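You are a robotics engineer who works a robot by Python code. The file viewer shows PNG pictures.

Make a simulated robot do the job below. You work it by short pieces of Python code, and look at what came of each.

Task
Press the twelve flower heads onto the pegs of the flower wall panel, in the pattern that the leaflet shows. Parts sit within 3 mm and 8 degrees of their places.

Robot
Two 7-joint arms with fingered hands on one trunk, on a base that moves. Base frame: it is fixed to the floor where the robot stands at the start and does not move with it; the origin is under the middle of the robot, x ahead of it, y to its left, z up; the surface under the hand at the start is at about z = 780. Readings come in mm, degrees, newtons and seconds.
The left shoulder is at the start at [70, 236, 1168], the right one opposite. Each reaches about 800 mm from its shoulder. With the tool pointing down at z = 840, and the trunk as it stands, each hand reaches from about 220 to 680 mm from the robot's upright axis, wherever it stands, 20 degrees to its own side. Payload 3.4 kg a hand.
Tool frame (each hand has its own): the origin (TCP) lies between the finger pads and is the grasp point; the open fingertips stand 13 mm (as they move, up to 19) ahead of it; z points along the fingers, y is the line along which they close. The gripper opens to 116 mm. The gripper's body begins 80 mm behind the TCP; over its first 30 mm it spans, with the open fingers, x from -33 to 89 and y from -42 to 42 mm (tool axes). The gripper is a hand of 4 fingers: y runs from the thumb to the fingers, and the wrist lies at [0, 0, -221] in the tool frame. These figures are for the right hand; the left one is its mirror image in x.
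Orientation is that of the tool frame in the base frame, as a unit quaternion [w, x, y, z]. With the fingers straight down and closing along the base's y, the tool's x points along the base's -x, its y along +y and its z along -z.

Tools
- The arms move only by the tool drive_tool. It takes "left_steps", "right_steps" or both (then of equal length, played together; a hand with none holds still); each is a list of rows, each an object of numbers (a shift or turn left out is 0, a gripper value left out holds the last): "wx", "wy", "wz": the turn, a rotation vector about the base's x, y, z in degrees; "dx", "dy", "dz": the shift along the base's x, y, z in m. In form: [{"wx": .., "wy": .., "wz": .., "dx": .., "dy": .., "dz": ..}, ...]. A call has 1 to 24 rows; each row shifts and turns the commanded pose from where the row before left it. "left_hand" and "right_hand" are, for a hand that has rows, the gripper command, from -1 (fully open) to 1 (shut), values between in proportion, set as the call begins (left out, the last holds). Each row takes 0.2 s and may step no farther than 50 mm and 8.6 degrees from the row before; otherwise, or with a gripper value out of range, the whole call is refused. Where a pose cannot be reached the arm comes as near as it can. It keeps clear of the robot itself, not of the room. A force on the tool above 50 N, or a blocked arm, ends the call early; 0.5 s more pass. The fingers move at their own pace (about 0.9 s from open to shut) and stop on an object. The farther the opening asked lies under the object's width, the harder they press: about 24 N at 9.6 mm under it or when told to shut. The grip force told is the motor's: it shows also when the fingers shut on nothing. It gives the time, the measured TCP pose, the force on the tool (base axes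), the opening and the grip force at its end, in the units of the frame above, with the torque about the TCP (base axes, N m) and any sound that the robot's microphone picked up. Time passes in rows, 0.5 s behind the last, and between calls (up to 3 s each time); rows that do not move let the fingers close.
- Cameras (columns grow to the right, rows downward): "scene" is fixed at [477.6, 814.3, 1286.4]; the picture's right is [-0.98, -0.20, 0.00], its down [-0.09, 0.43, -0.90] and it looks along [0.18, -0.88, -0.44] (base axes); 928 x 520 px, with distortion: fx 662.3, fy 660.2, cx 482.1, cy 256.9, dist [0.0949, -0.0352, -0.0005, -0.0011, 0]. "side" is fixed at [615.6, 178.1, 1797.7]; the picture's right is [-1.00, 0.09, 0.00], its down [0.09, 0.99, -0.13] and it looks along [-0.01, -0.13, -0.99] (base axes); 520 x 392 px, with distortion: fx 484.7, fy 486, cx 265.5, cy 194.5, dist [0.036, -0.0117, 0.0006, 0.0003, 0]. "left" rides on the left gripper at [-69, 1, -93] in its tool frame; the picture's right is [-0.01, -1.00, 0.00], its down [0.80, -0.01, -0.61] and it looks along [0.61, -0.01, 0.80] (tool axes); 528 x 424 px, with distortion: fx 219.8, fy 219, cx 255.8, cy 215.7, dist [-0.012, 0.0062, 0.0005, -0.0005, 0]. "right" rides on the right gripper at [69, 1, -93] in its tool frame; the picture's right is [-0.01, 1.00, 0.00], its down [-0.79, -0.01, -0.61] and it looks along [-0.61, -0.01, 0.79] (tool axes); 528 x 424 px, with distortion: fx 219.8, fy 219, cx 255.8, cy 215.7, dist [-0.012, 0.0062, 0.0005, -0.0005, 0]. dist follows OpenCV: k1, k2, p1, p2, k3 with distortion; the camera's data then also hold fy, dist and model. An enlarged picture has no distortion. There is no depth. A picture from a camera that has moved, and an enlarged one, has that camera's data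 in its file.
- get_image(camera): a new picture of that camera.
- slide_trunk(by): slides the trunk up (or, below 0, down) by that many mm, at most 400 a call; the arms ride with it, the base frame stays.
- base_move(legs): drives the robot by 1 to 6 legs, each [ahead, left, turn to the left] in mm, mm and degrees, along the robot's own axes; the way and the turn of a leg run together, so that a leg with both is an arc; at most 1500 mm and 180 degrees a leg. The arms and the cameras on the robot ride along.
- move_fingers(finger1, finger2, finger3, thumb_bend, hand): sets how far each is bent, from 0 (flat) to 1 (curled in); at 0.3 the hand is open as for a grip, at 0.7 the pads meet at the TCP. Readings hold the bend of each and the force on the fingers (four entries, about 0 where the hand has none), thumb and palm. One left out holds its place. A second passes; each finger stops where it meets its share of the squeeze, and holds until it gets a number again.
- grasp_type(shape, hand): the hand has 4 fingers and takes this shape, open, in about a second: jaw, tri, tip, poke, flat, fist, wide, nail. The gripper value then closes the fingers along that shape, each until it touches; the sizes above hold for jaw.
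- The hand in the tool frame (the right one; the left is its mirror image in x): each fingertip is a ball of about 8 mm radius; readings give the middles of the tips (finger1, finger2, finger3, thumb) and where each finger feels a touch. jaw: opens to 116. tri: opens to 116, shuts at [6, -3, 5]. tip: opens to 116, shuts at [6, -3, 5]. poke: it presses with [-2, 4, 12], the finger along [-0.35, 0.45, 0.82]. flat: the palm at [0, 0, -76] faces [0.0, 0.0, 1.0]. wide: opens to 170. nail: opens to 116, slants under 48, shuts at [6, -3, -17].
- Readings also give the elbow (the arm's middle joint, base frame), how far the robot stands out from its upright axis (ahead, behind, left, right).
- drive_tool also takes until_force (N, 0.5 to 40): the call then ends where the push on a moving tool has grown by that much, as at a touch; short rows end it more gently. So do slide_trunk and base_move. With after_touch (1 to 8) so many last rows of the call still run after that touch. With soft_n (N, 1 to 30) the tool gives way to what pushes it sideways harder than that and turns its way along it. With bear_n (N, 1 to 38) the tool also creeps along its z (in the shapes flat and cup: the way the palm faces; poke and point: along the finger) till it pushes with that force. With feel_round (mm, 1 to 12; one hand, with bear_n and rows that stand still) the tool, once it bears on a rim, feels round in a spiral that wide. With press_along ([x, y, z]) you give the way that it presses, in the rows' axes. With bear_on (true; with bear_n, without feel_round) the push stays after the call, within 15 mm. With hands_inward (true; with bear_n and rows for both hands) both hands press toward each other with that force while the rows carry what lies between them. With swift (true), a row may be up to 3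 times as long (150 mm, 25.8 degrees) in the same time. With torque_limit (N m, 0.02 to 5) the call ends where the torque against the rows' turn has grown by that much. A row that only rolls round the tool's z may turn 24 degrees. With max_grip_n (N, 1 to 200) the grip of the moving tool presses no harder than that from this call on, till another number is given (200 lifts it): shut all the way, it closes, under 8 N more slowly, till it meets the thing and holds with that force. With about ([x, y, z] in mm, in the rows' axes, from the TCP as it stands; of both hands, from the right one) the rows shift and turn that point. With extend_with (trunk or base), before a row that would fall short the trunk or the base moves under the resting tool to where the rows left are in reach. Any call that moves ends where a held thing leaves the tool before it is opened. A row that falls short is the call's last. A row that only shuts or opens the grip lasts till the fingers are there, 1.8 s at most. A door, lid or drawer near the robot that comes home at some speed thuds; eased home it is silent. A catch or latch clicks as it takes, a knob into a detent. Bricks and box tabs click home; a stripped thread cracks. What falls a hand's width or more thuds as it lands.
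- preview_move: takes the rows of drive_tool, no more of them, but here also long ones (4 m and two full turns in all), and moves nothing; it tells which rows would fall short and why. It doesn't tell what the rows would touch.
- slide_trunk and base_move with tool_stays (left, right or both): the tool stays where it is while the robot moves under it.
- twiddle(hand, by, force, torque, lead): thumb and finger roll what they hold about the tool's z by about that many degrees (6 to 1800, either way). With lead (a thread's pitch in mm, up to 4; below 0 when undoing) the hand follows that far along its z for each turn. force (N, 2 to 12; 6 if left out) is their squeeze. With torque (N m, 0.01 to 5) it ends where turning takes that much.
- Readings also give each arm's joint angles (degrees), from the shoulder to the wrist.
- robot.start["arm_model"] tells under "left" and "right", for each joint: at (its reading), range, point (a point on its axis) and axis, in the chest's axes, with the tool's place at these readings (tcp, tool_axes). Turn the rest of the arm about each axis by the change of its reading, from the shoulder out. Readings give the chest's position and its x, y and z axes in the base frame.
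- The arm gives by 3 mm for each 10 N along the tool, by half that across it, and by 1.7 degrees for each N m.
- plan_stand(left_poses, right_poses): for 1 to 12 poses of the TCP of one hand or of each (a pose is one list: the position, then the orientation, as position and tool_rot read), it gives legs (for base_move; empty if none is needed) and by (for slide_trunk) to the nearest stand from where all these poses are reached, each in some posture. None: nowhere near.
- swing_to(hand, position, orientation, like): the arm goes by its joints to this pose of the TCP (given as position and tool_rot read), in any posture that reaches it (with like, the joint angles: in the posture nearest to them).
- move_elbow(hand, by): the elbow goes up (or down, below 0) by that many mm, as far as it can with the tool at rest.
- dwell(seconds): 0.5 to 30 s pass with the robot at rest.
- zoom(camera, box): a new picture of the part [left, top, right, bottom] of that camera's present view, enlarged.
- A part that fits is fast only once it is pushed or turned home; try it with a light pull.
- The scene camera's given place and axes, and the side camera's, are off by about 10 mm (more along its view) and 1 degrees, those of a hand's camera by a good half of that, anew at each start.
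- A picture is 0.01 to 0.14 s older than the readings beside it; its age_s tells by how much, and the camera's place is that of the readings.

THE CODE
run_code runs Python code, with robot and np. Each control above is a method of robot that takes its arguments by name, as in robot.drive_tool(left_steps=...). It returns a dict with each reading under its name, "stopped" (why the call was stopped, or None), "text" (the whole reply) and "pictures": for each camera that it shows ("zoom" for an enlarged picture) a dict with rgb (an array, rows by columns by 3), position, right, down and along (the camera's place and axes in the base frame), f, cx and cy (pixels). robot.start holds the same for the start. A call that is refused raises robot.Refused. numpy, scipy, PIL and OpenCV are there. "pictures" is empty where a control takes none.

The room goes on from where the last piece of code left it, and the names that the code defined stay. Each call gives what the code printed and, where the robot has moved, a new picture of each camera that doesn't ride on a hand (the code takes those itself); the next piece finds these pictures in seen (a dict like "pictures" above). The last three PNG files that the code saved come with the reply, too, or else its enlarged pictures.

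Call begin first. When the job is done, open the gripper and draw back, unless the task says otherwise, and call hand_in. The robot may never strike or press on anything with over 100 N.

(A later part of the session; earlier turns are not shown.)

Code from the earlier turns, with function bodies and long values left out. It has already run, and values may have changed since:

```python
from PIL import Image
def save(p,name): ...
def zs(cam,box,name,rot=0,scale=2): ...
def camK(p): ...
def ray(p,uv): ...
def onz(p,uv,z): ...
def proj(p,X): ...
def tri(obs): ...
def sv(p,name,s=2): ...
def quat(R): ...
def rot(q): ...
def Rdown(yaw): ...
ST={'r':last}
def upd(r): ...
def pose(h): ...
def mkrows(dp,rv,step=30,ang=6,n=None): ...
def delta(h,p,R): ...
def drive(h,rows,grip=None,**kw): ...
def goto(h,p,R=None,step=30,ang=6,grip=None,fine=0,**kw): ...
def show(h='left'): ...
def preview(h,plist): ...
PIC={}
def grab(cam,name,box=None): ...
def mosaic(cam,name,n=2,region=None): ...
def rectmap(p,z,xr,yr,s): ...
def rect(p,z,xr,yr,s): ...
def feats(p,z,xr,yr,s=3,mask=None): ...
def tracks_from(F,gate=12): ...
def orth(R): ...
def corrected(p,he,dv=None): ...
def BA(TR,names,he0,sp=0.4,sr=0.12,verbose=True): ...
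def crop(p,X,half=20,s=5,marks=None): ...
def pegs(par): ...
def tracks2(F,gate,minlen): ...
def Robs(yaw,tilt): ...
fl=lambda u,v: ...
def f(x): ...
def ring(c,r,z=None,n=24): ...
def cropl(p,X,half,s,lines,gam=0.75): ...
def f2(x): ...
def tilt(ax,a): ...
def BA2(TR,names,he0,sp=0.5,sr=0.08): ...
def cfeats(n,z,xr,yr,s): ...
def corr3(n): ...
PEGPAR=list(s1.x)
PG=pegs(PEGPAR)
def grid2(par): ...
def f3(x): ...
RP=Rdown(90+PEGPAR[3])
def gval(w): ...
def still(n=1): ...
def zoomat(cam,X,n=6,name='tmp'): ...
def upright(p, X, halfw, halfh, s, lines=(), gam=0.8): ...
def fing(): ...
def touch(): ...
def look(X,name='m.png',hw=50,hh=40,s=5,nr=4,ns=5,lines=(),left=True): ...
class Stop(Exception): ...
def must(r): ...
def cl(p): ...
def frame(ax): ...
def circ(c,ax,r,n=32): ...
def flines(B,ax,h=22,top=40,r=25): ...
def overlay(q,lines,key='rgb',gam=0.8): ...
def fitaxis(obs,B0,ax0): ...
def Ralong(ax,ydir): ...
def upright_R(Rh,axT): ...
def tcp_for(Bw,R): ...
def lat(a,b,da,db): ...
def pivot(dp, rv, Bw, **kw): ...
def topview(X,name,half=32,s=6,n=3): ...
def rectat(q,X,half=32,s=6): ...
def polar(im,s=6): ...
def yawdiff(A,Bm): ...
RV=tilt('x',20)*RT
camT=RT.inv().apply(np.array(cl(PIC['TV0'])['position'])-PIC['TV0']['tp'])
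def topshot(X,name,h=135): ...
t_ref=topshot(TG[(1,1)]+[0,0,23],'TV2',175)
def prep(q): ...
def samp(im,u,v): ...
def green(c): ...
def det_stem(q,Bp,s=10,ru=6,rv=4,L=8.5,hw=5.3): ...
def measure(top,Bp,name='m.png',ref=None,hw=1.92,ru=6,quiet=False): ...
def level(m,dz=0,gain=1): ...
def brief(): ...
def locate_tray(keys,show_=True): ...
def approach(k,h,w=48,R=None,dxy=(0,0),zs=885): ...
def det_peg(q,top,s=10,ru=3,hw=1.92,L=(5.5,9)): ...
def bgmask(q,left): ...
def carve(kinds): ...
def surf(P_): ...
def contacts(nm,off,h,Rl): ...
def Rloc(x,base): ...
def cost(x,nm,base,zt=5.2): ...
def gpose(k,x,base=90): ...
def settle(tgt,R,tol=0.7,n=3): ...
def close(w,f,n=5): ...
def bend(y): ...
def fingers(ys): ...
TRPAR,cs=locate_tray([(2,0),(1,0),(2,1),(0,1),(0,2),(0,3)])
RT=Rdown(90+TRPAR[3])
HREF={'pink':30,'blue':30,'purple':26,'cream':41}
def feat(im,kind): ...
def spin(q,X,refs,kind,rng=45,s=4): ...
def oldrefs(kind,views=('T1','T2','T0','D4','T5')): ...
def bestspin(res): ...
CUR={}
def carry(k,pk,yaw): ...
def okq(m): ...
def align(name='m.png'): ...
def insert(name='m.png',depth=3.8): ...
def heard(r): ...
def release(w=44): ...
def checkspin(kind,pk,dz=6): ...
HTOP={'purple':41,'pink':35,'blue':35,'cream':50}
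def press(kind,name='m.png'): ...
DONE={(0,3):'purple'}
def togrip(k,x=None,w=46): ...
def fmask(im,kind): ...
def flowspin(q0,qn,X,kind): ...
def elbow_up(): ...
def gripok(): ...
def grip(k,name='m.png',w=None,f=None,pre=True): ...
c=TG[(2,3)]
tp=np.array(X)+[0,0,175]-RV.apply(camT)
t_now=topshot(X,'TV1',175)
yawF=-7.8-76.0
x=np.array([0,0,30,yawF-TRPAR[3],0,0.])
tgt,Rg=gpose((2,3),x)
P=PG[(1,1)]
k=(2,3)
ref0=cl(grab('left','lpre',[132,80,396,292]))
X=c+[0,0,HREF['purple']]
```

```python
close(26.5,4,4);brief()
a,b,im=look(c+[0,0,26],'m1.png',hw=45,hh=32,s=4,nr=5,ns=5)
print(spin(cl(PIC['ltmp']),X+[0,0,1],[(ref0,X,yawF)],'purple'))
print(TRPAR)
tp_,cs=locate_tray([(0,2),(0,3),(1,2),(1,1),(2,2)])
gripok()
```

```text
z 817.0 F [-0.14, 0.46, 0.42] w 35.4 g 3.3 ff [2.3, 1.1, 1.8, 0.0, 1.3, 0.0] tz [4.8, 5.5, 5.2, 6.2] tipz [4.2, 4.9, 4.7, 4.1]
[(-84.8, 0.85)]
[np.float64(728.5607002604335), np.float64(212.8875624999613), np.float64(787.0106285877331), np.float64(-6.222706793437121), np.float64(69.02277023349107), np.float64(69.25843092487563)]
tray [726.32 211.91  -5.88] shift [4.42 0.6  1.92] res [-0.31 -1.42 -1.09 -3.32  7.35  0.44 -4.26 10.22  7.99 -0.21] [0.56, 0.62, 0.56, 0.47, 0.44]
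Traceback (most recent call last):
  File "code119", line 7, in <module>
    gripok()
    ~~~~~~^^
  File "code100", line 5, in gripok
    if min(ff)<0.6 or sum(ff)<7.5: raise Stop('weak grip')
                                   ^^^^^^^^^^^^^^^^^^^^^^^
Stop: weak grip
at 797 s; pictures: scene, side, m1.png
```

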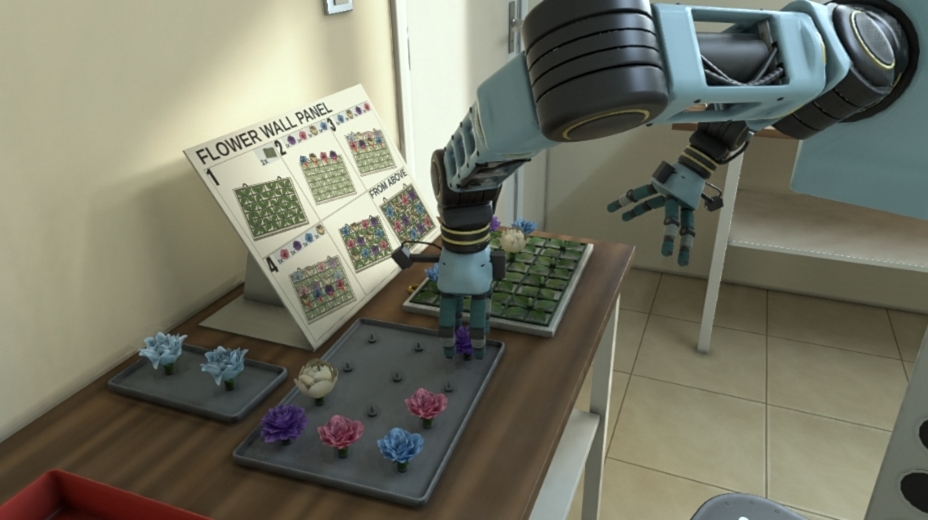

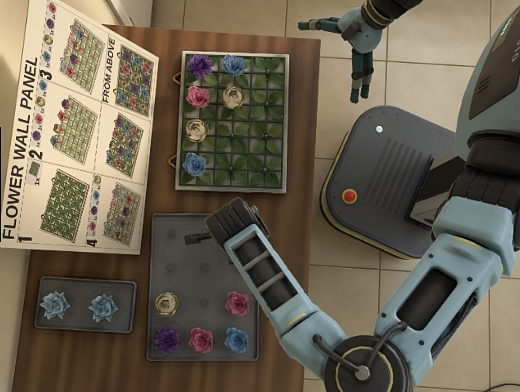

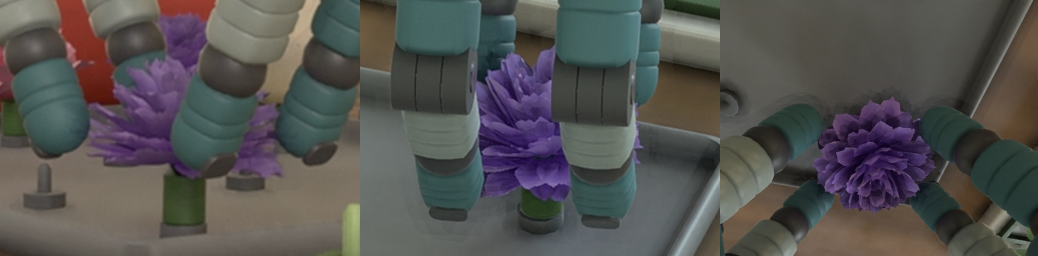

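```python
close(26.5,4.8,4);brief()
r=ST['r'];ff=[r['left_finger forces'][i] for i in(0,1,2,4)];print(sum(ff))
if r['left_width']>33.5 and min(ff)>0.6:
    carry(k,(1,1),-84.8)
    m=align('m1.png')
```

```text
z 816.9 F [-0.02, 0.79, 0.22] w 35.4 g 3.2 ff [2.8, 1.4, 2.2, 0.0, 1.3, 0.1] tz [4.2, 4.1, 4.9, 6.4] tipz [3.8, 3.9, 4.7, 4.6]
7.7
z 830.5 F [-0.1, -0.2, 0.6] w 35.6 g 3.6 ff [2.6, 1.3, 2.3, 0.1, 1.5, 0.0] tz [5.4, 4.5, 5.6, 6.1] tipz [3.8, 3.9, 3.6, 4.6]
z 852.2 F [-0.2, 0.3, -0.8] w 34.9 g 3.4 ff [2.7, 1.8, 2.2, 0.0, 1.5, 0.1] tz [5.4, 4.5, 6.3, 6.3] tipz [4.0, 4.7, 3.2, 4.6]
off [ 1.65 -2.7 ] lean [3.49 0.66] gap 10.9 q [3.93 3.35 2.63 1.89] tcp [645.7 -89.6 852.2] F [-0.2, 0.3, -0.8] w 34.9
off [0.44 0.38] lean [ 0.58 -0.33] gap 7.1 q [3.9  3.59 2.63 1.86] tcp [643.1 -87.5 848.4] F [-0.4, 0.0, -0.3] w 34.9
off [-0.8  -0.63] lean [ 1.15 -0.66] gap 5.2 q [3.85 3.56 2.49 1.88] tcp [641.  -87.5 846.3] F [0.7, 0.1, -0.4] w 35.3
off [0.5  0.71] lean [ 3.13 -0.2 ] gap 2.2 q [3.76 3.72 2.53 1.91] tcp [643.3 -87.5 842.4] F [-0.1, 0.2, 0.4] w 35.3
at 814 s; pictures: scene, side, m1.png
```

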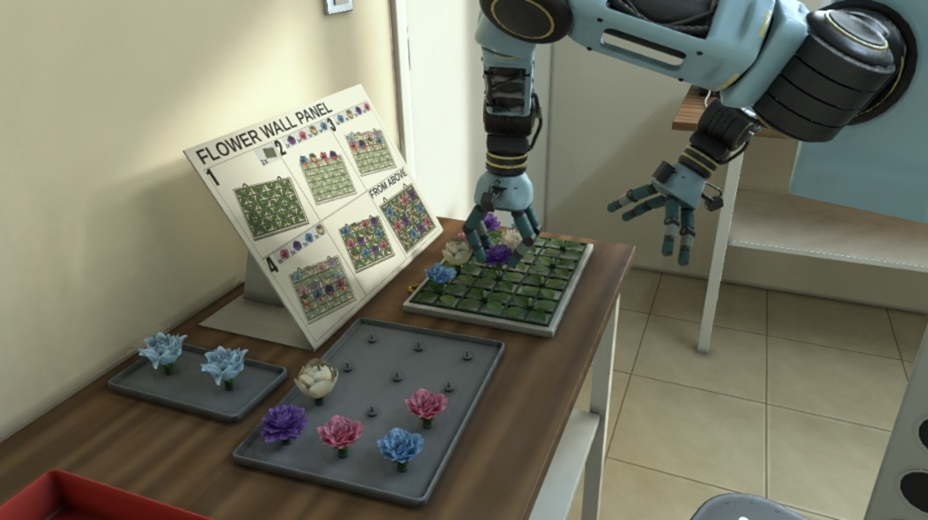

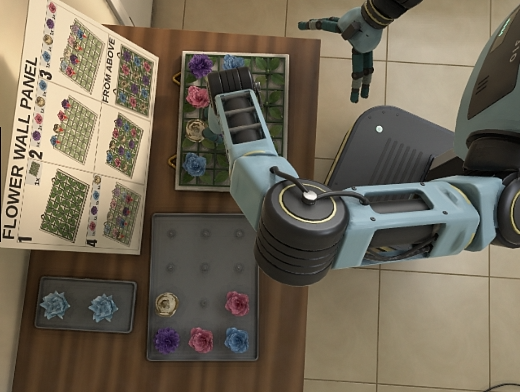

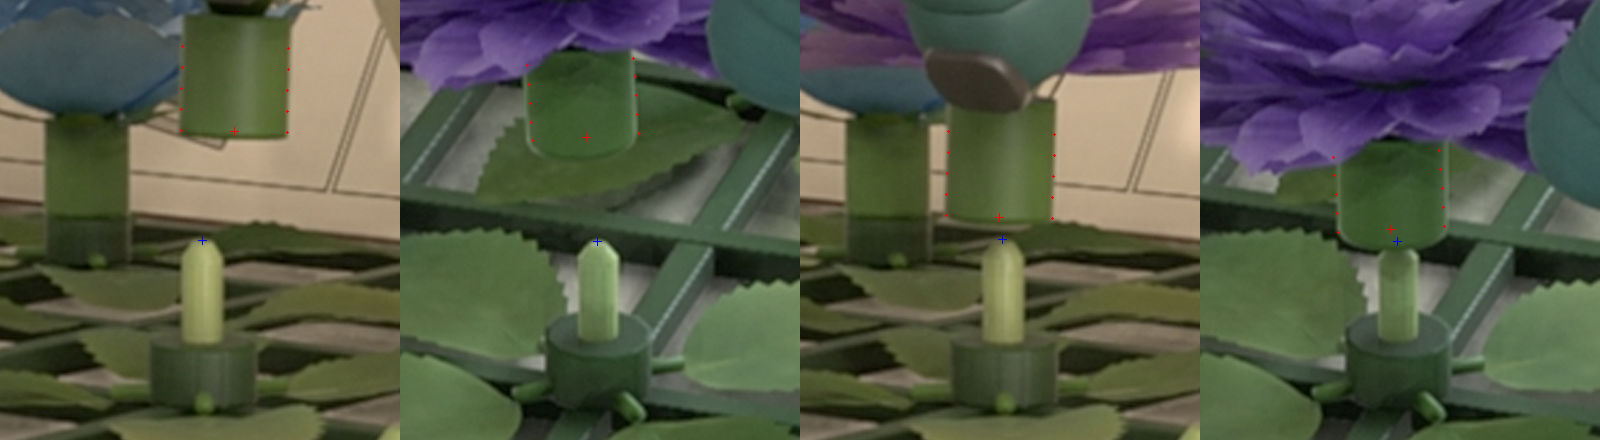

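```python
insert('m2.png')
```

```text
gap 1.6 off [-0.49 -0.21] lean [3. 0.] F [-0.04, 0.1, -0.09] w 35.3 ff [3.1, 1.5, 2.3, 0.0, 1.7, 0.0] q [4.  3.7 2.6 1.9]
gap 0.8 off [0.55 0.8 ] lean [-0. -3.] F [0.37, 0.09, -0.37] w 34.4 ff [2.6, 1.3, 2.0, 0.1, 1.6, 0.0] q [3.7 3.6 2.5 1.9]
gap -1.0 off [ 0.21 -0.18] lean [1. 1.] F [-0.2, 0.09, 0.14] w 35.0 ff [3.0, 1.6, 2.3, 0.0, 1.6, 0.0] q [3.6 3.7 2.6 1.9]
gap -1.8 off [-0.41 -0.67] lean [4. 1.] F [-0.17, -0.48, 0.66] w 34.5 ff [2.5, 1.5, 1.8, 0.0, 1.3, 0.1] q [3.7 3.7 2.5 2. ]
gap -2.8 off [-0.26 -0.57] lean [7. 2.] F [0.36, -0.72, 1.87] w 35.1 ff [2.3, 1.9, 2.5, 0.1, 1.6, 0.0] q [3.8 3.8 2.5 1.9]
gap -2.9 off [-0.14 -0.5 ] lean [7. 2.] F [0.4, -0.69, 1.52] w 34.7 ff [2.1, 1.6, 2.6, 0.1, 2.1, 0.0] q [3.7 3.9 2.5 1.9]
gap -2.6 off [-0.08 -0.56] lean [5. 1.] F [0.77, -0.9, 2.18] w 35.0 ff [3.0, 2.6, 4.1, 0.1, 3.0, 0.1] q [3.5 3.9 2.4 1.8]
gap -4.2 off [-0.16 -0.48] lean [8. 2.] F [0.27, -1.62, 3.77] w 35.1 ff [3.0, 3.3, 4.3, 0.0, 2.5, 0.1] q [3.6 3.8 2.4 1.7]
at 823 s; pictures: scene, side, m2.png
```

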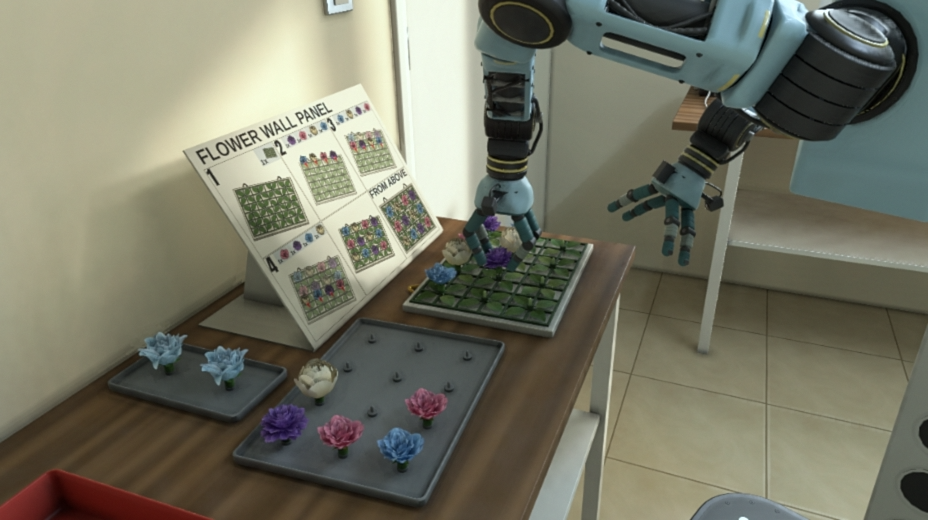

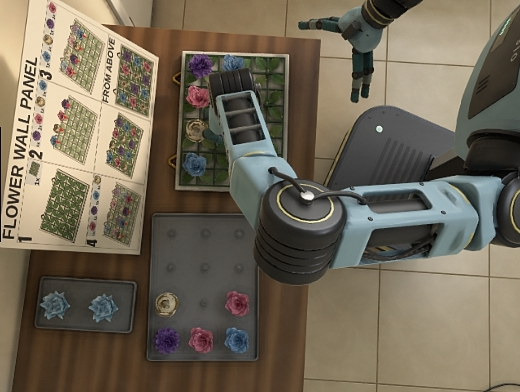

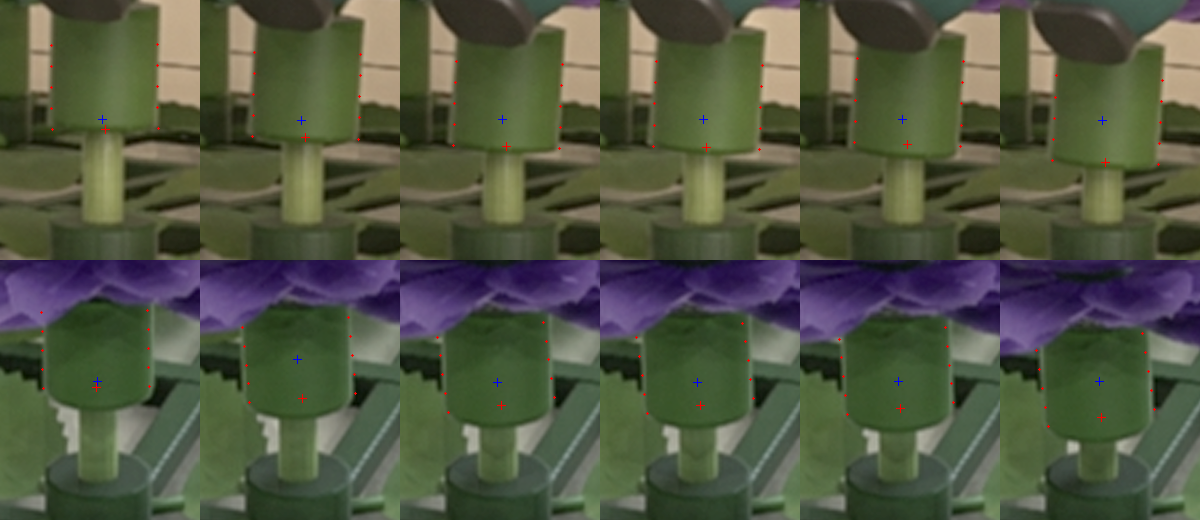

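```python
top=CUR['top']
must(drive('left',mkrows([-2.2,-0.8,0.3],[0,0,0],n=3)+still(3)))
m=measure(top,top+[0,0,-4.2],name='m1.png',ru=2.5);brief()
```

```text
off [-0.3  -0.01] lean [ 7.27 -3.09] gap -4.1 q [3.37 3.78 2.34 1.69] tcp [641.2 -87.7 836.7] F [3.27, -0.25, 4.44] w 35.6
z 836.7 F [3.27, -0.25, 4.44] w 35.6 g 4.8 ff [2.9, 2.0, 5.0, 0.0, 4.1, 0.0] tz [3.0, 3.5, 7.1, 5.2] tipz [4.3, 4.0, 4.0, 4.4]
at 825 s; pictures: scene, side, m1.png
```

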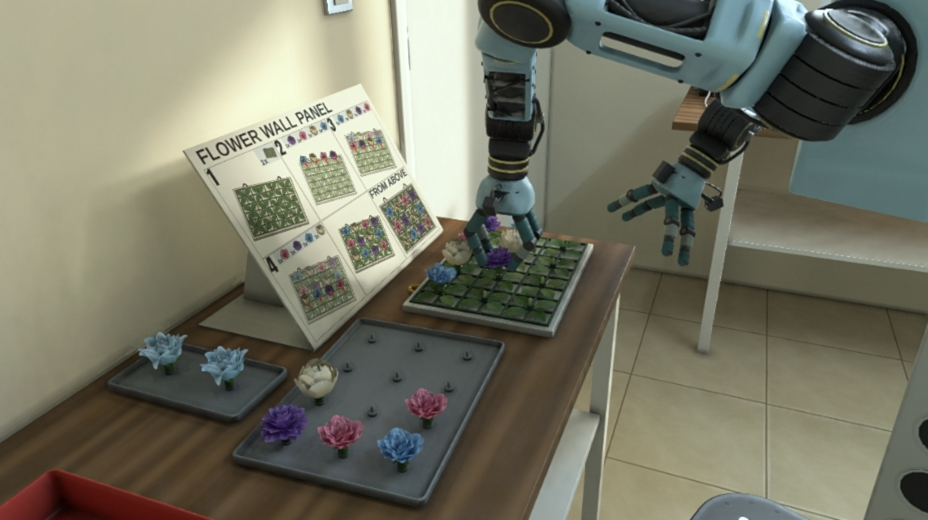

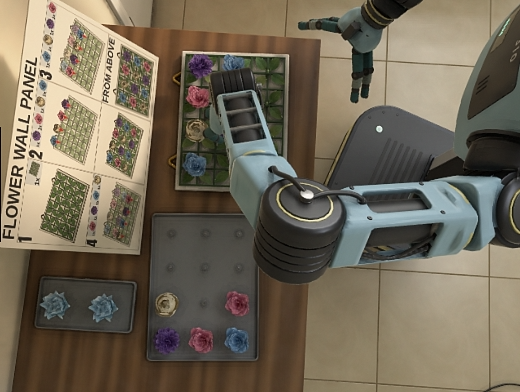

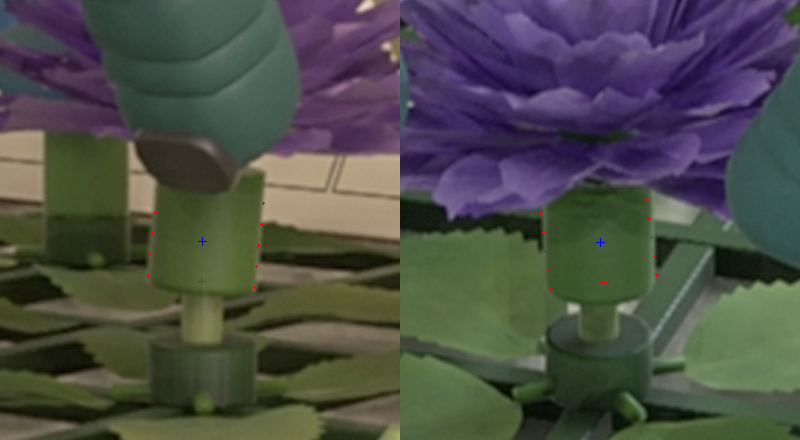

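```python
must(drive('left',mkrows([1.2,0,0.5],[0,0,0],n=2)+still(2)));brief()
release(46)
m=measure(top,top+[0,0,-4.2],name='m1.png',ru=2.5)
e=checkspin('purple',(1,1));elbow_up()
a,b,im=look(np.array([P[0],P[1],820]),'m2.png',hw=35,hh=32,s=6,nr=5,ns=6,left=True)
```

```text
z 836.9 F [1.53, 0.24, 2.26] w 35.6 g 4.4 ff [3.2, 2.2, 3.8, 0.0, 3.4, 0.0] tz [3.6, 4.3, 7.0, 4.9] tipz [4.3, 4.0, 4.0, 4.4]
off [-0.33  0.16] lean [ 7.81 -6.04] gap -4.2 q [3.4  3.78 2.46 1.76] tcp [644.3 -86.5 898. ] F [-0.3, -0.4, 0.0] w 46.0
spin error -4.6 0.55
at 831 s; pictures: scene, side, m1.png, m2.png
```

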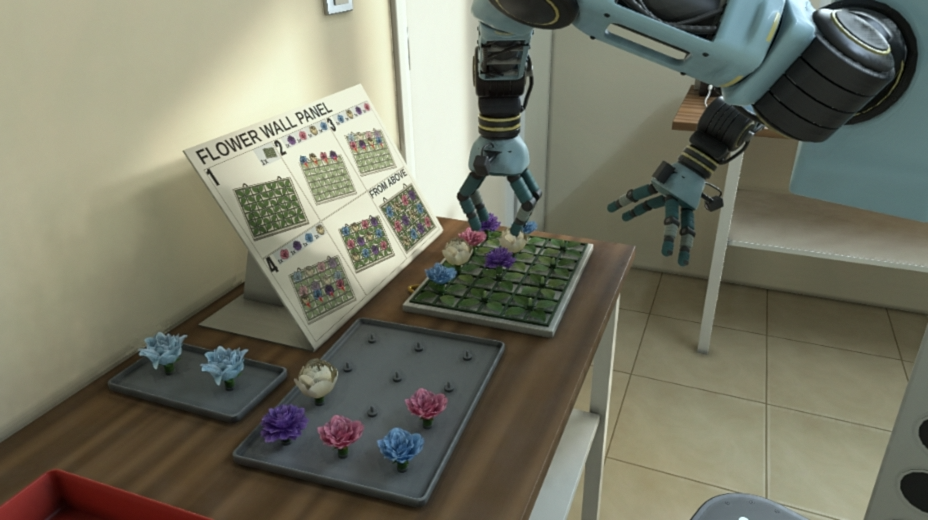

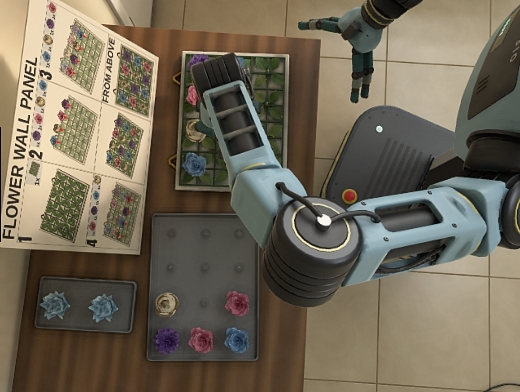

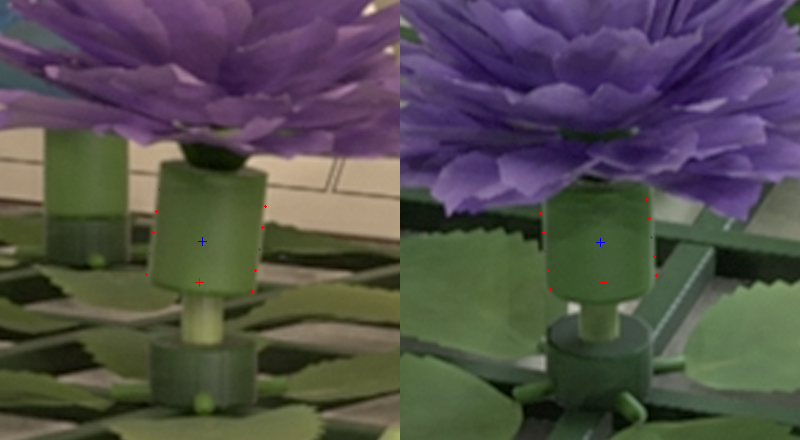

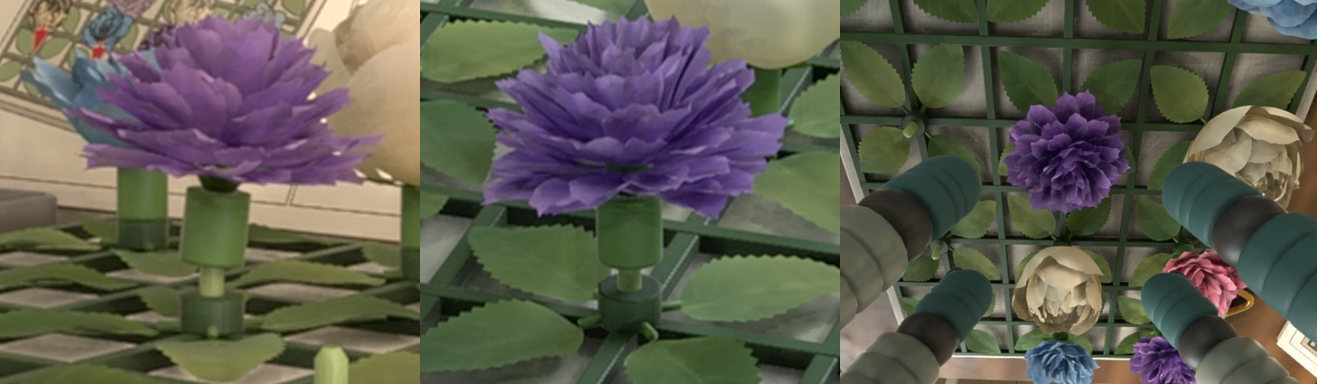

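```python
Xp=np.array([P[0]+2.5,P[1]-1.5,801.8+6+23])
t_now=topshot(Xp,'TV2',175)
print(yawdiff(t_now,t_ref),'want',PEGPAR[3]+7.8)
Image.fromarray(np.hstack([t_ref,t_now]).astype(np.uint8)).save('m1.png')
must(goto('left',(P[0],P[1],900),RP));elbow_up()
```

```text
[(np.float64(-0.5), 0.32), (np.float64(-0.5), 0.32), (np.float64(21.5), 0.26), (np.float64(-22.0), 0.21)] want 0.6142707349304137
at 834 s; pictures: scene, side, m1.png
```

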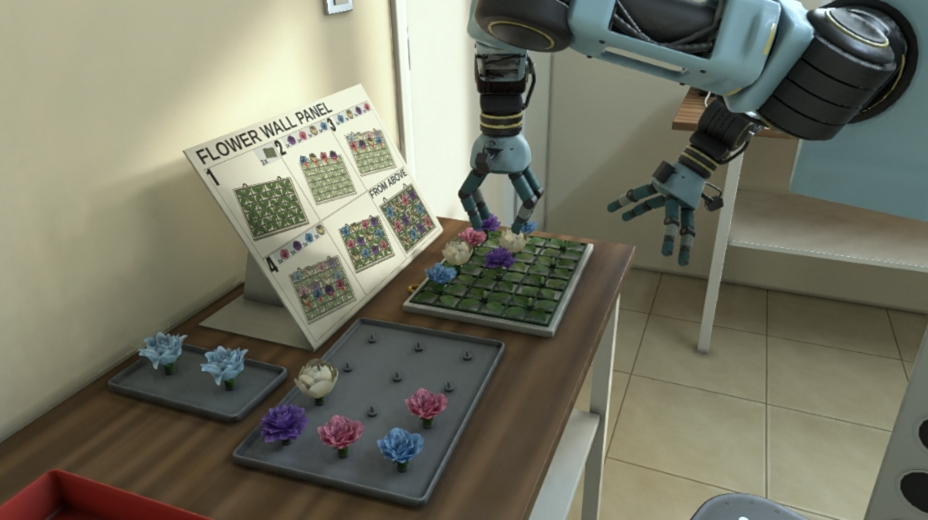

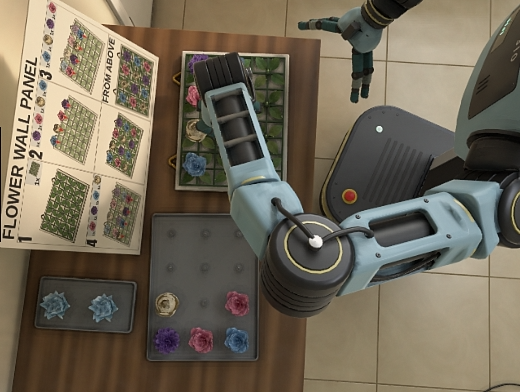

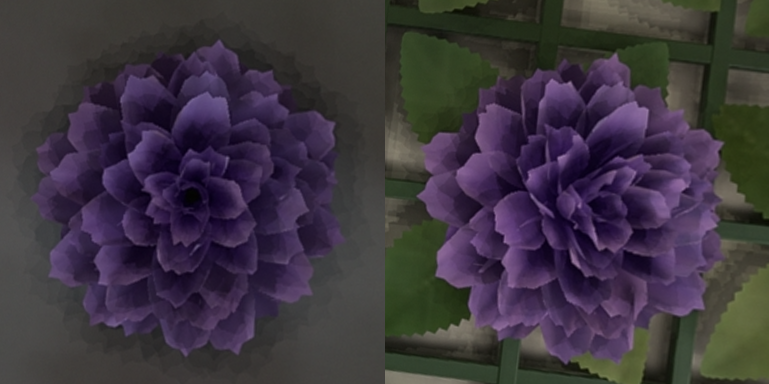

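```python
press('purple','m1.png')
m=measure(top,top+[0,0,-10],name='m2.png',ru=2.5)
```

```text
STOPPED stopped in row 8 (left hand): the force on the tool changed by as much as was asked; the commanded pose now lies on the row's line, as far along as the tool got
z 863.1 F [0.4, -1.1, 0.4] w 0.1 g 0.1 ff [0.0, 0.0, 0.1, 0.1, 0.0, 0.0] tz [] tipz [-20.9, -20.7, -20.2, 5.7]
None
z 861.4 [-0.08, 0.3, 1.4] [] | z 862.0 [-0.01, 0.21, 4.01] [] | z 860.2 [0.13, 0.89, 7.43] [] | z 860.1 [0.64, 0.5, 8.42] [] | z 859.2 [-0.21, 1.33, 11.24] [] | z 859.4 [-1.41, 2.03, 16.21] [] | 
Traceback (most recent call last):
  File "code125", line 1, in <module>
    press('purple','m1.png')
    ~~~~~^^^^^^^^^^^^^^^^^^^
  File "code91", line 30, in press
    if not snap: raise Stop('no snap')
                 ^^^^^^^^^^^^^^^^^^^^^
Stop: no snap
at 850 s; pictures: scene, side, m1.png
```

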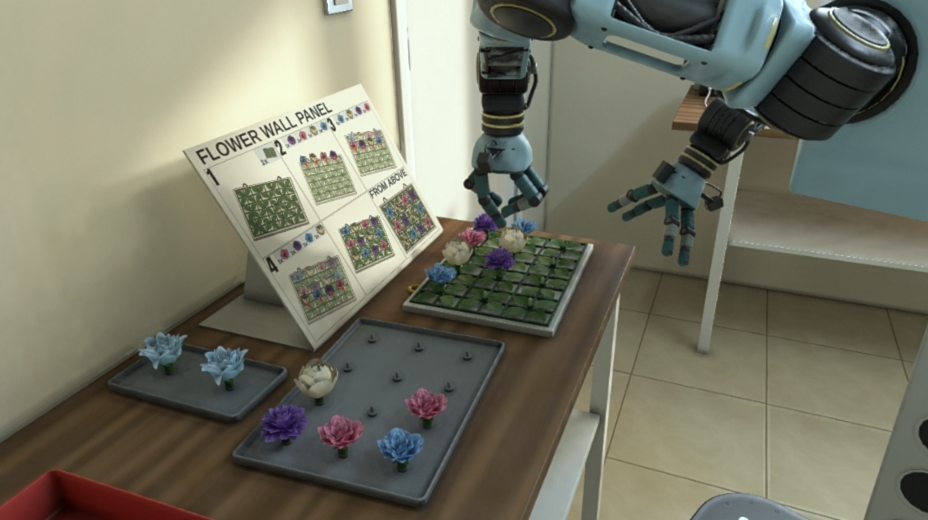

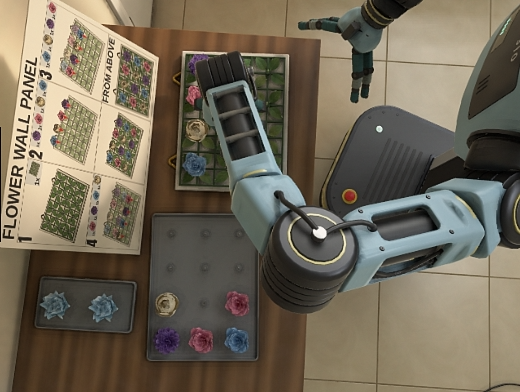

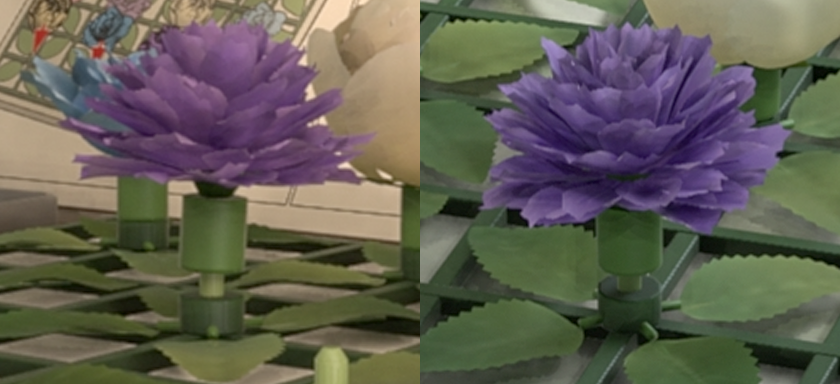

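```python
m=measure(top,top+[0,0,-5.7],name='m1.png',ru=2.5)
Xs=np.array([P[0],P[1],808])
a=upright(zoomat('right',Xs,6),Xs,12,14,25);b=upright(zoomat('scene',Xs,6),Xs,12,14,25)
Image.fromarray(np.hstack([a['view'],b['view']])).save('m2.png')
print(HTOP,HREF)
```

```text
off [-0.08 -0.22] lean [ 5.22 -0.33] gap -6.0 q [3.56 3.59 2.27 1.22] tcp [641.4 -86.1 900.5] F [-0.3, 0.5, 0.1] w 0.1
{'purple': 41, 'pink': 37, 'blue': 37, 'cream': 53} {'pink': 30, 'blue': 30, 'purple': 26, 'cream': 41}
at 850 s; pictures: m1.png, m2.png
```

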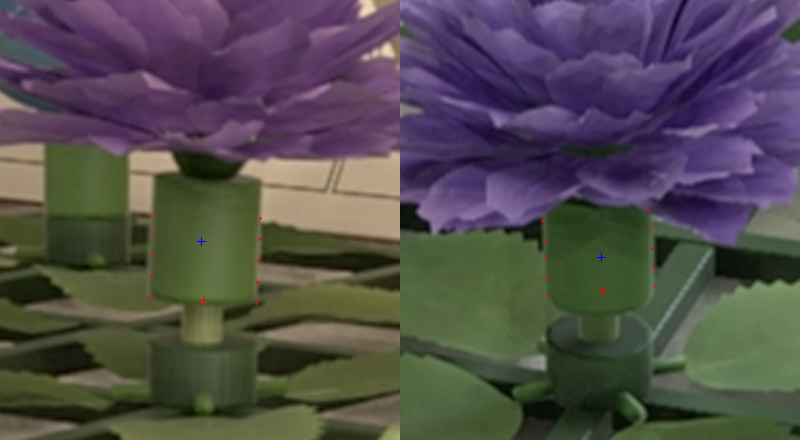

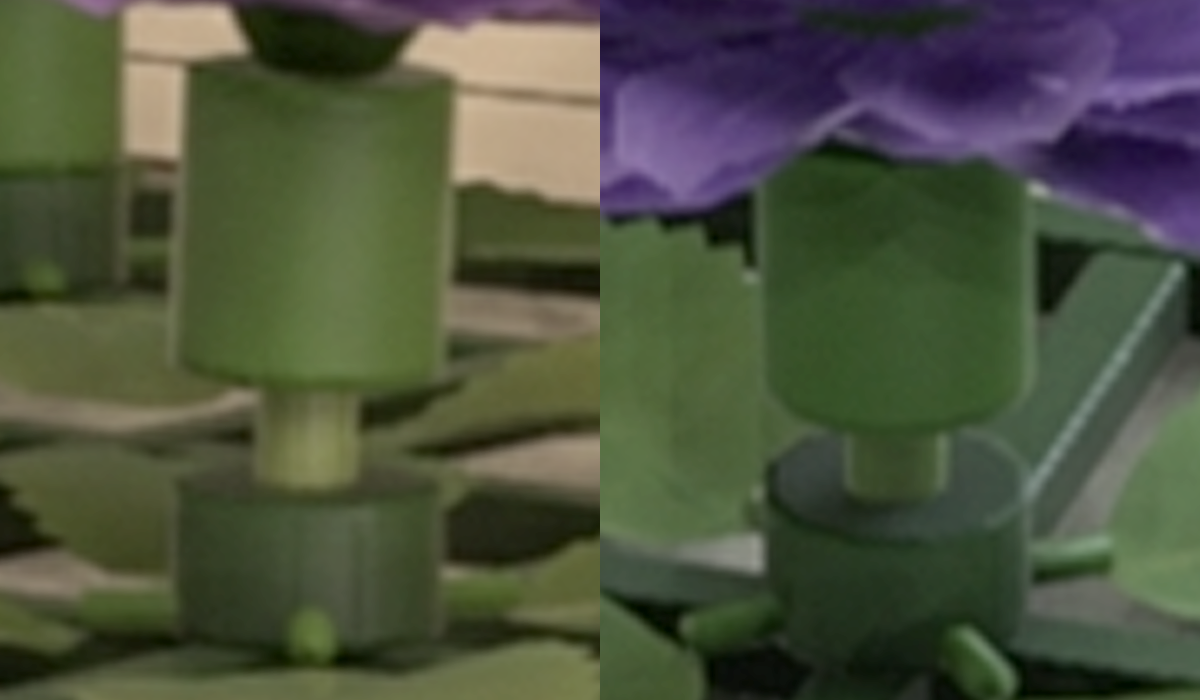

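```python
p0,Rh=pose('left');tips=np.array(ST['r']['left_fingertips'])
print(tips, p0+Rh.apply(tips)-[P[0],P[1],0], P)
print(a['right'],b['right'],a['position'])
Xh=np.array([P[0],P[1],845])
must(goto('left',(P[0]-2,P[1],868),RP,step=6,fine=2))
a,b,im=look(Xh,'m1.png',hw=35,hh=45,s=7,nr=4,ns=6,left=False)
p0,Rh=pose('left');print(p0+Rh.apply(np.array(ST['r']['left_fingertips']))-[P[0],P[1],0])
```

```text
[[-18.8  13.2 -20.9]
 [ 18.9  11.8 -20.7]
 [ 18.8 -12.  -20.2]
 [ -0.5   0.    6. ]] [[-12.92  21.32 921.42]
 [-16.26 -16.26 921.11]
 [  7.36 -19.15 920.68]
 [ -2.04   1.58 894.5 ]] [643.52 -87.16 809.64]
[ 0.49 -0.87  0.  ] [-0.98 -0.18  0.  ] [ 328.67 -263.88  862.92]
[[-12.96  20.16 888.47]
 [-16.31 -17.42 888.43]
 [  7.31 -20.32 887.84]
 [ -2.28   0.24 861.6 ]]
at 853 s; pictures: scene, side, m1.png
```

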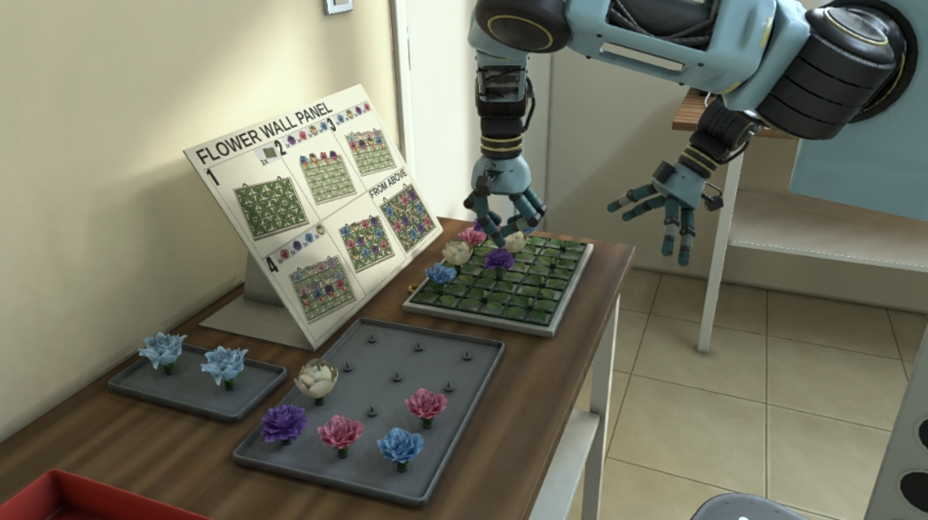

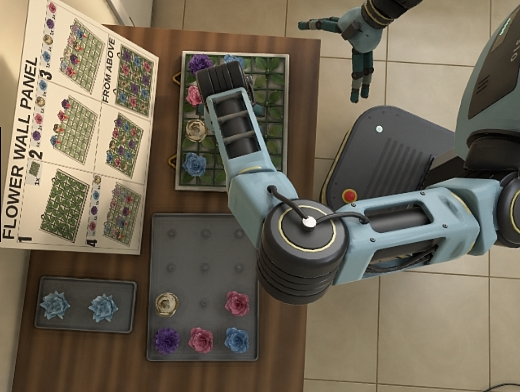

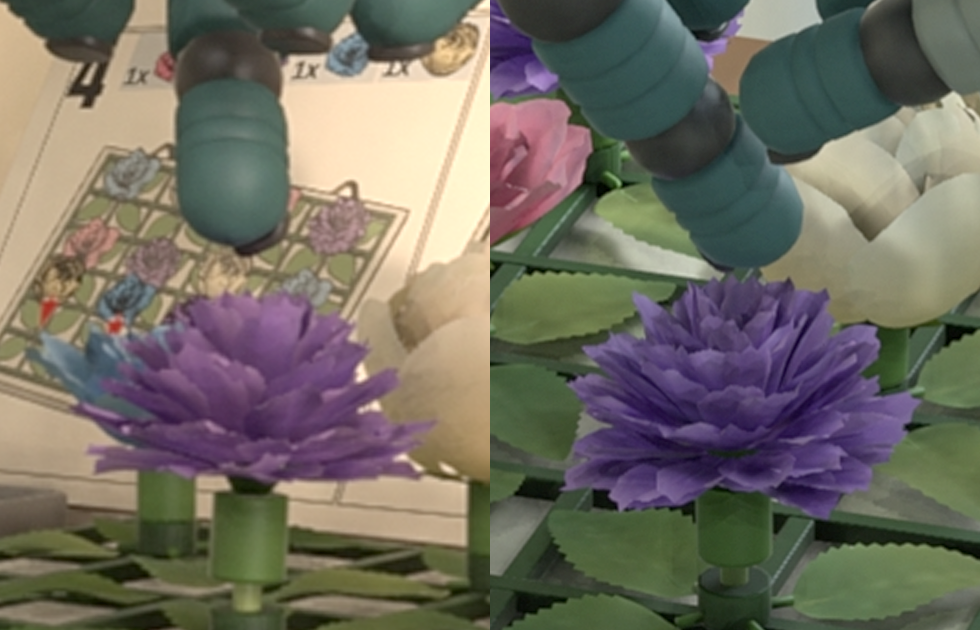

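```python
def servo_press(gap,fmax=13,n=12,bias=(0,0),step=1.3):
    top=CUR['top'];ims=[];snap=False;Fm=np.array(ST['r'].get('left_mean force',[0,0,0]))
    for i in range(n):
        latv=np.clip(0.6*(np.array(Fm[:2])-np.array(bias)*min(1,Fm[2]/4)),-1.2,1.2) if Fm[2]>1.5 else np.zeros(2)
        dz=-step if Fm[2]<fmax-2 else 0
        r=must(drive('left',mkrows([latv[0],latv[1],dz],[0,0,0],n=2)+still(3)));Fm=np.array(r['left_mean force'])
        m=measure(top,top+[0,0,gap],name=None,ru=2,quiet=True);gap=m['gap']
        print('p',(np.array(r['left_position'])-[top[0],top[1],0]).round(1),'F',Fm,'gap %.1f'%gap,'off',m['off'],'lean',m['tilt'].round(1),heard(r))
        ims.append(np.vstack([m['im'][140:420,100:300],m['im'][140:420,500:700]]))
        if heard(r): snap=True
        if (snap and Fm[2]>9.5) or Fm[2]>fmax+3 or np.hypot(*Fm[:2])>4.5: break
    Image.fromarray(np.hstack(ims[-7:])).save('m2.png')
    return snap,gap
r=drive('left',mkrows([0,0,-10],[0,0,0],step=1),until_force=1.5);brief()
snap,gap=servo_press(-6,fmax=12,n=10,bias=(0.2,-0.4))
```

```text
STOPPED stopped in row 8 (left hand): the force on the tool changed by as much as was asked; the commanded pose now lies on the row's line, as far along as the tool got
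z 862.3 F [-0.3, -0.9, 0.7] w 0.1 g 0.0 ff [0.0, 0.1, 0.0, 0.0, 0.1, 0.0] tz [] tipz [-20.9, -20.7, -20.2, 6.0]
p [ -0.4   2.  862.9] F [-0.12 -0.07  1.06] gap -5.9 off [2.45 1.2 ] lean [4.9 1.4] []
p [ -0.2   1.2 861.5] F [-0.14  0.47  3.12] gap -5.8 off [2.47 1.1 ] lean [4.9 1.4] []
p [ -2.8   1.4 861.7] F [0.01 0.9  5.95] gap -6.1 off [2.32 1.19] lean [4.4 1.2] []
p [ -1.9   3.6 859.9] F [0.05 1.13 6.18] gap -9.8 off [-2.74  0.53] lean [-1.9 -1. ] []
p [ -1.9   4.3 858.3] F [-0.16  0.79  5.41] gap -9.6 off [2.94 2.29] lean [-2.4  1.9] ['heard: snap']
p [ -1.7   4.8 858. ] F [-0.06  0.09  6.57] gap -9.7 off [3.   3.72] lean [-7.2 -0.1] []
p [ -2.    4.3 858.1] F [0.07 1.1  9.6 ] gap -10.1 off [2.29 5.14] lean [-0.5  3. ] []
at 863 s; pictures: scene, side, m2.png
```

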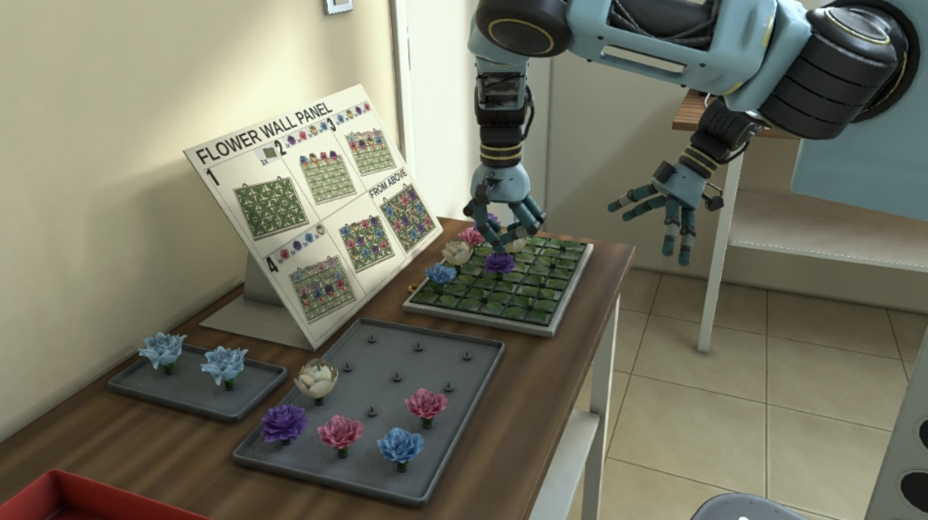

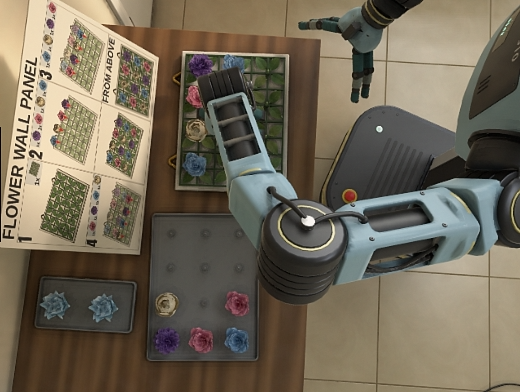

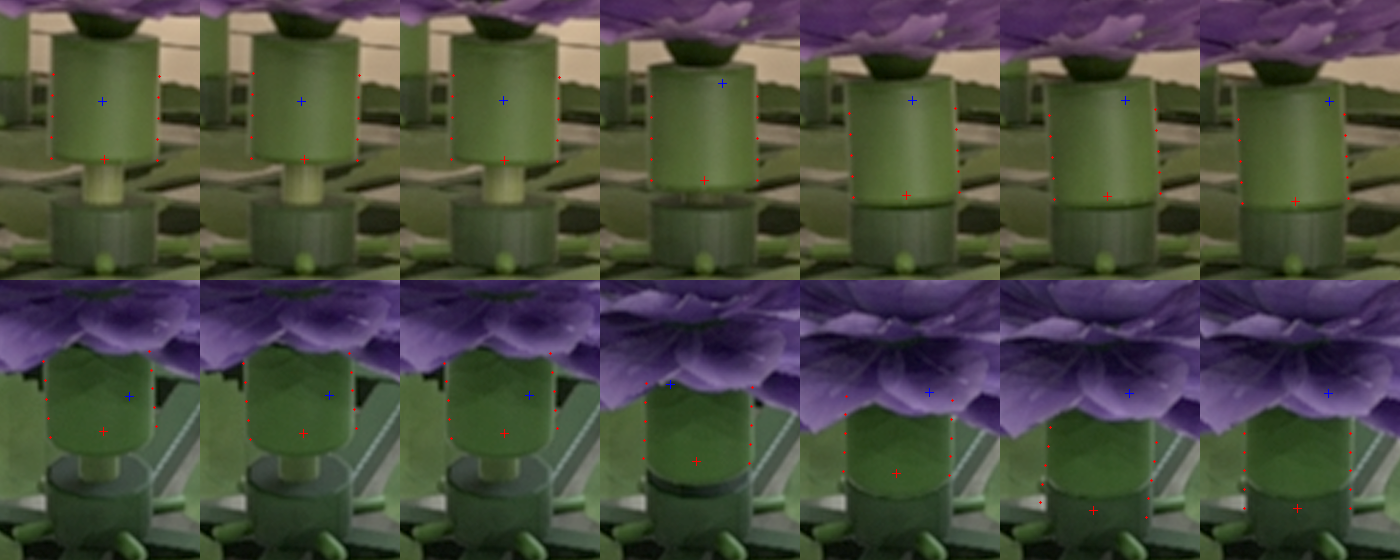

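```python
def finishpress(kind,name='m1.png'):
    P=PG[CUR['pk']]
    must(drive('left',mkrows([0,0,12],[0,0,0],step=3)));must(goto('left',(P[0],P[1],900),RP))
    a,b,im=look(np.array([P[0],P[1],820]),name,hw=35,hh=32,s=6,nr=5,ns=6,left=False)
    upd(robot.grasp_type(shape='jaw',hand='left'));DONE[CUR['pk']]=kind
finishpress('purple')
e=checkspin('purple',(1,1),dz=0)
tp_,cs=locate_tray([(0,0),(0,1),(1,0),(2,0),(2,1)])
```

```text
spin error -8.6 0.8
tray [728.17 211.77  -6.11] shift [6.27 0.47 1.7 ] res [-1.15  0.58  0.23 -0.07  0.66 -0.4  -0.65 -0.07  0.7  -0.07] [0.95, 0.96, 0.98, 0.96, 0.98]
at 867 s; pictures: scene, side, m1.png
```

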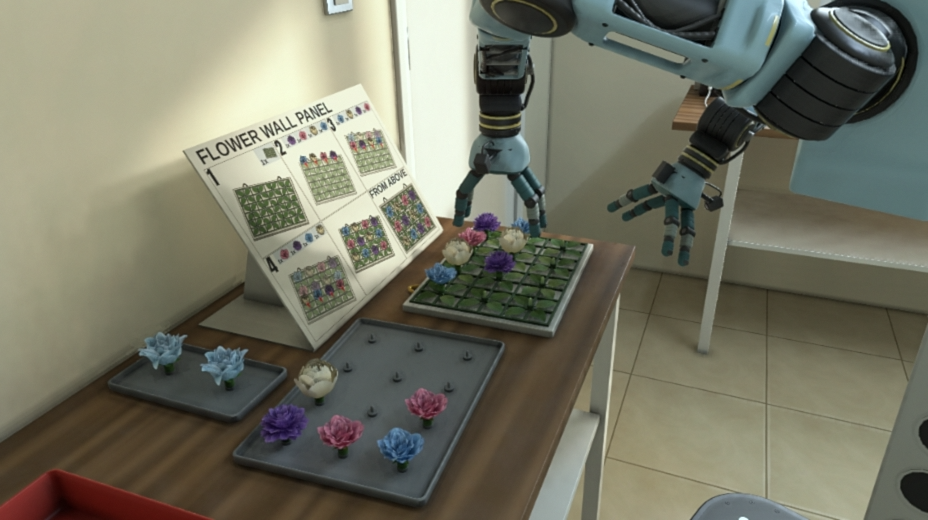

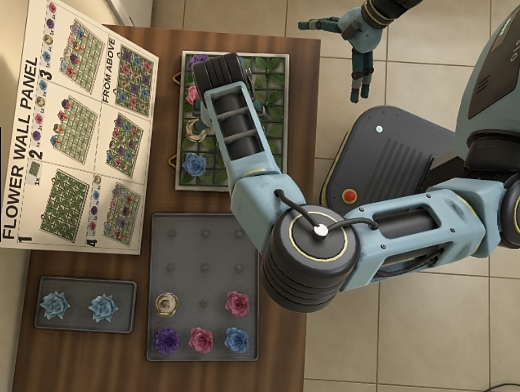

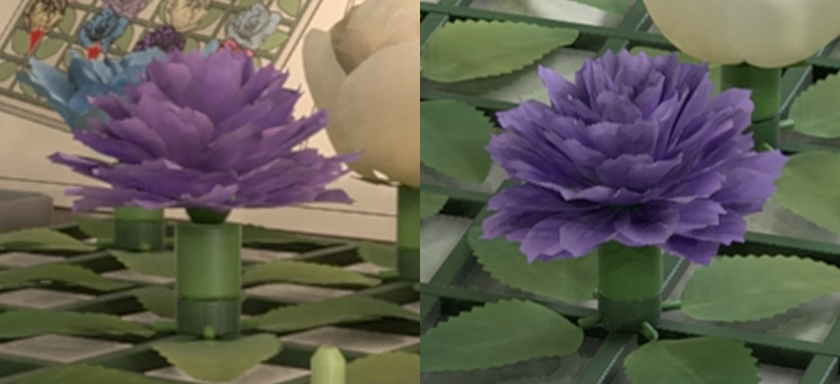

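```python
TRPAR=tp_;TG=grid2(TRPAR);RT=Rdown(90+TRPAR[3])
Xp=np.array([P[0],P[1],801.8+23])
t_now=topshot(Xp,'TV2',175)
print(yawdiff(t_now,t_ref),'want',PEGPAR[3]+7.8)
P03=PG[(0,3)]
print(preview('left',[(np.array([P03[0],P03[1],801.8+23+175])-RV.apply(camT),RV)]))
Image.fromarray(np.hstack([t_ref,t_now]).astype(np.uint8)).save('m1.png')
```

```text
[(np.float64(144.5), 0.14), (np.float64(49.5), 0.12), (np.float64(108.0), 0.11), (np.float64(-7.5), 0.09)] want 0.6142707349304137
left hand would fall short: row 1 (row 1: joint 1, 2 at its end (1 is at the shoulder); short by 175.0 mm and 11.0 degrees; no clear posture reaches the last pose from here; it does with the base 100.0 mm ahead and 0.0 to the left; it does with the tool turned by [-4.0, -28.0, -10.0] degrees about the base axes; with extend_with the robot looks for a place from which the rows are in reach)
left fingertips at the last pose, as now bent (base frame): [[627.0, -242.0, 906.0], [621.0, -277.0, 893.0], [752.0, -294.0, 887.0], [757.0, -259.0, 900.0]]
at 869 s; pictures: scene, side, m1.png
```

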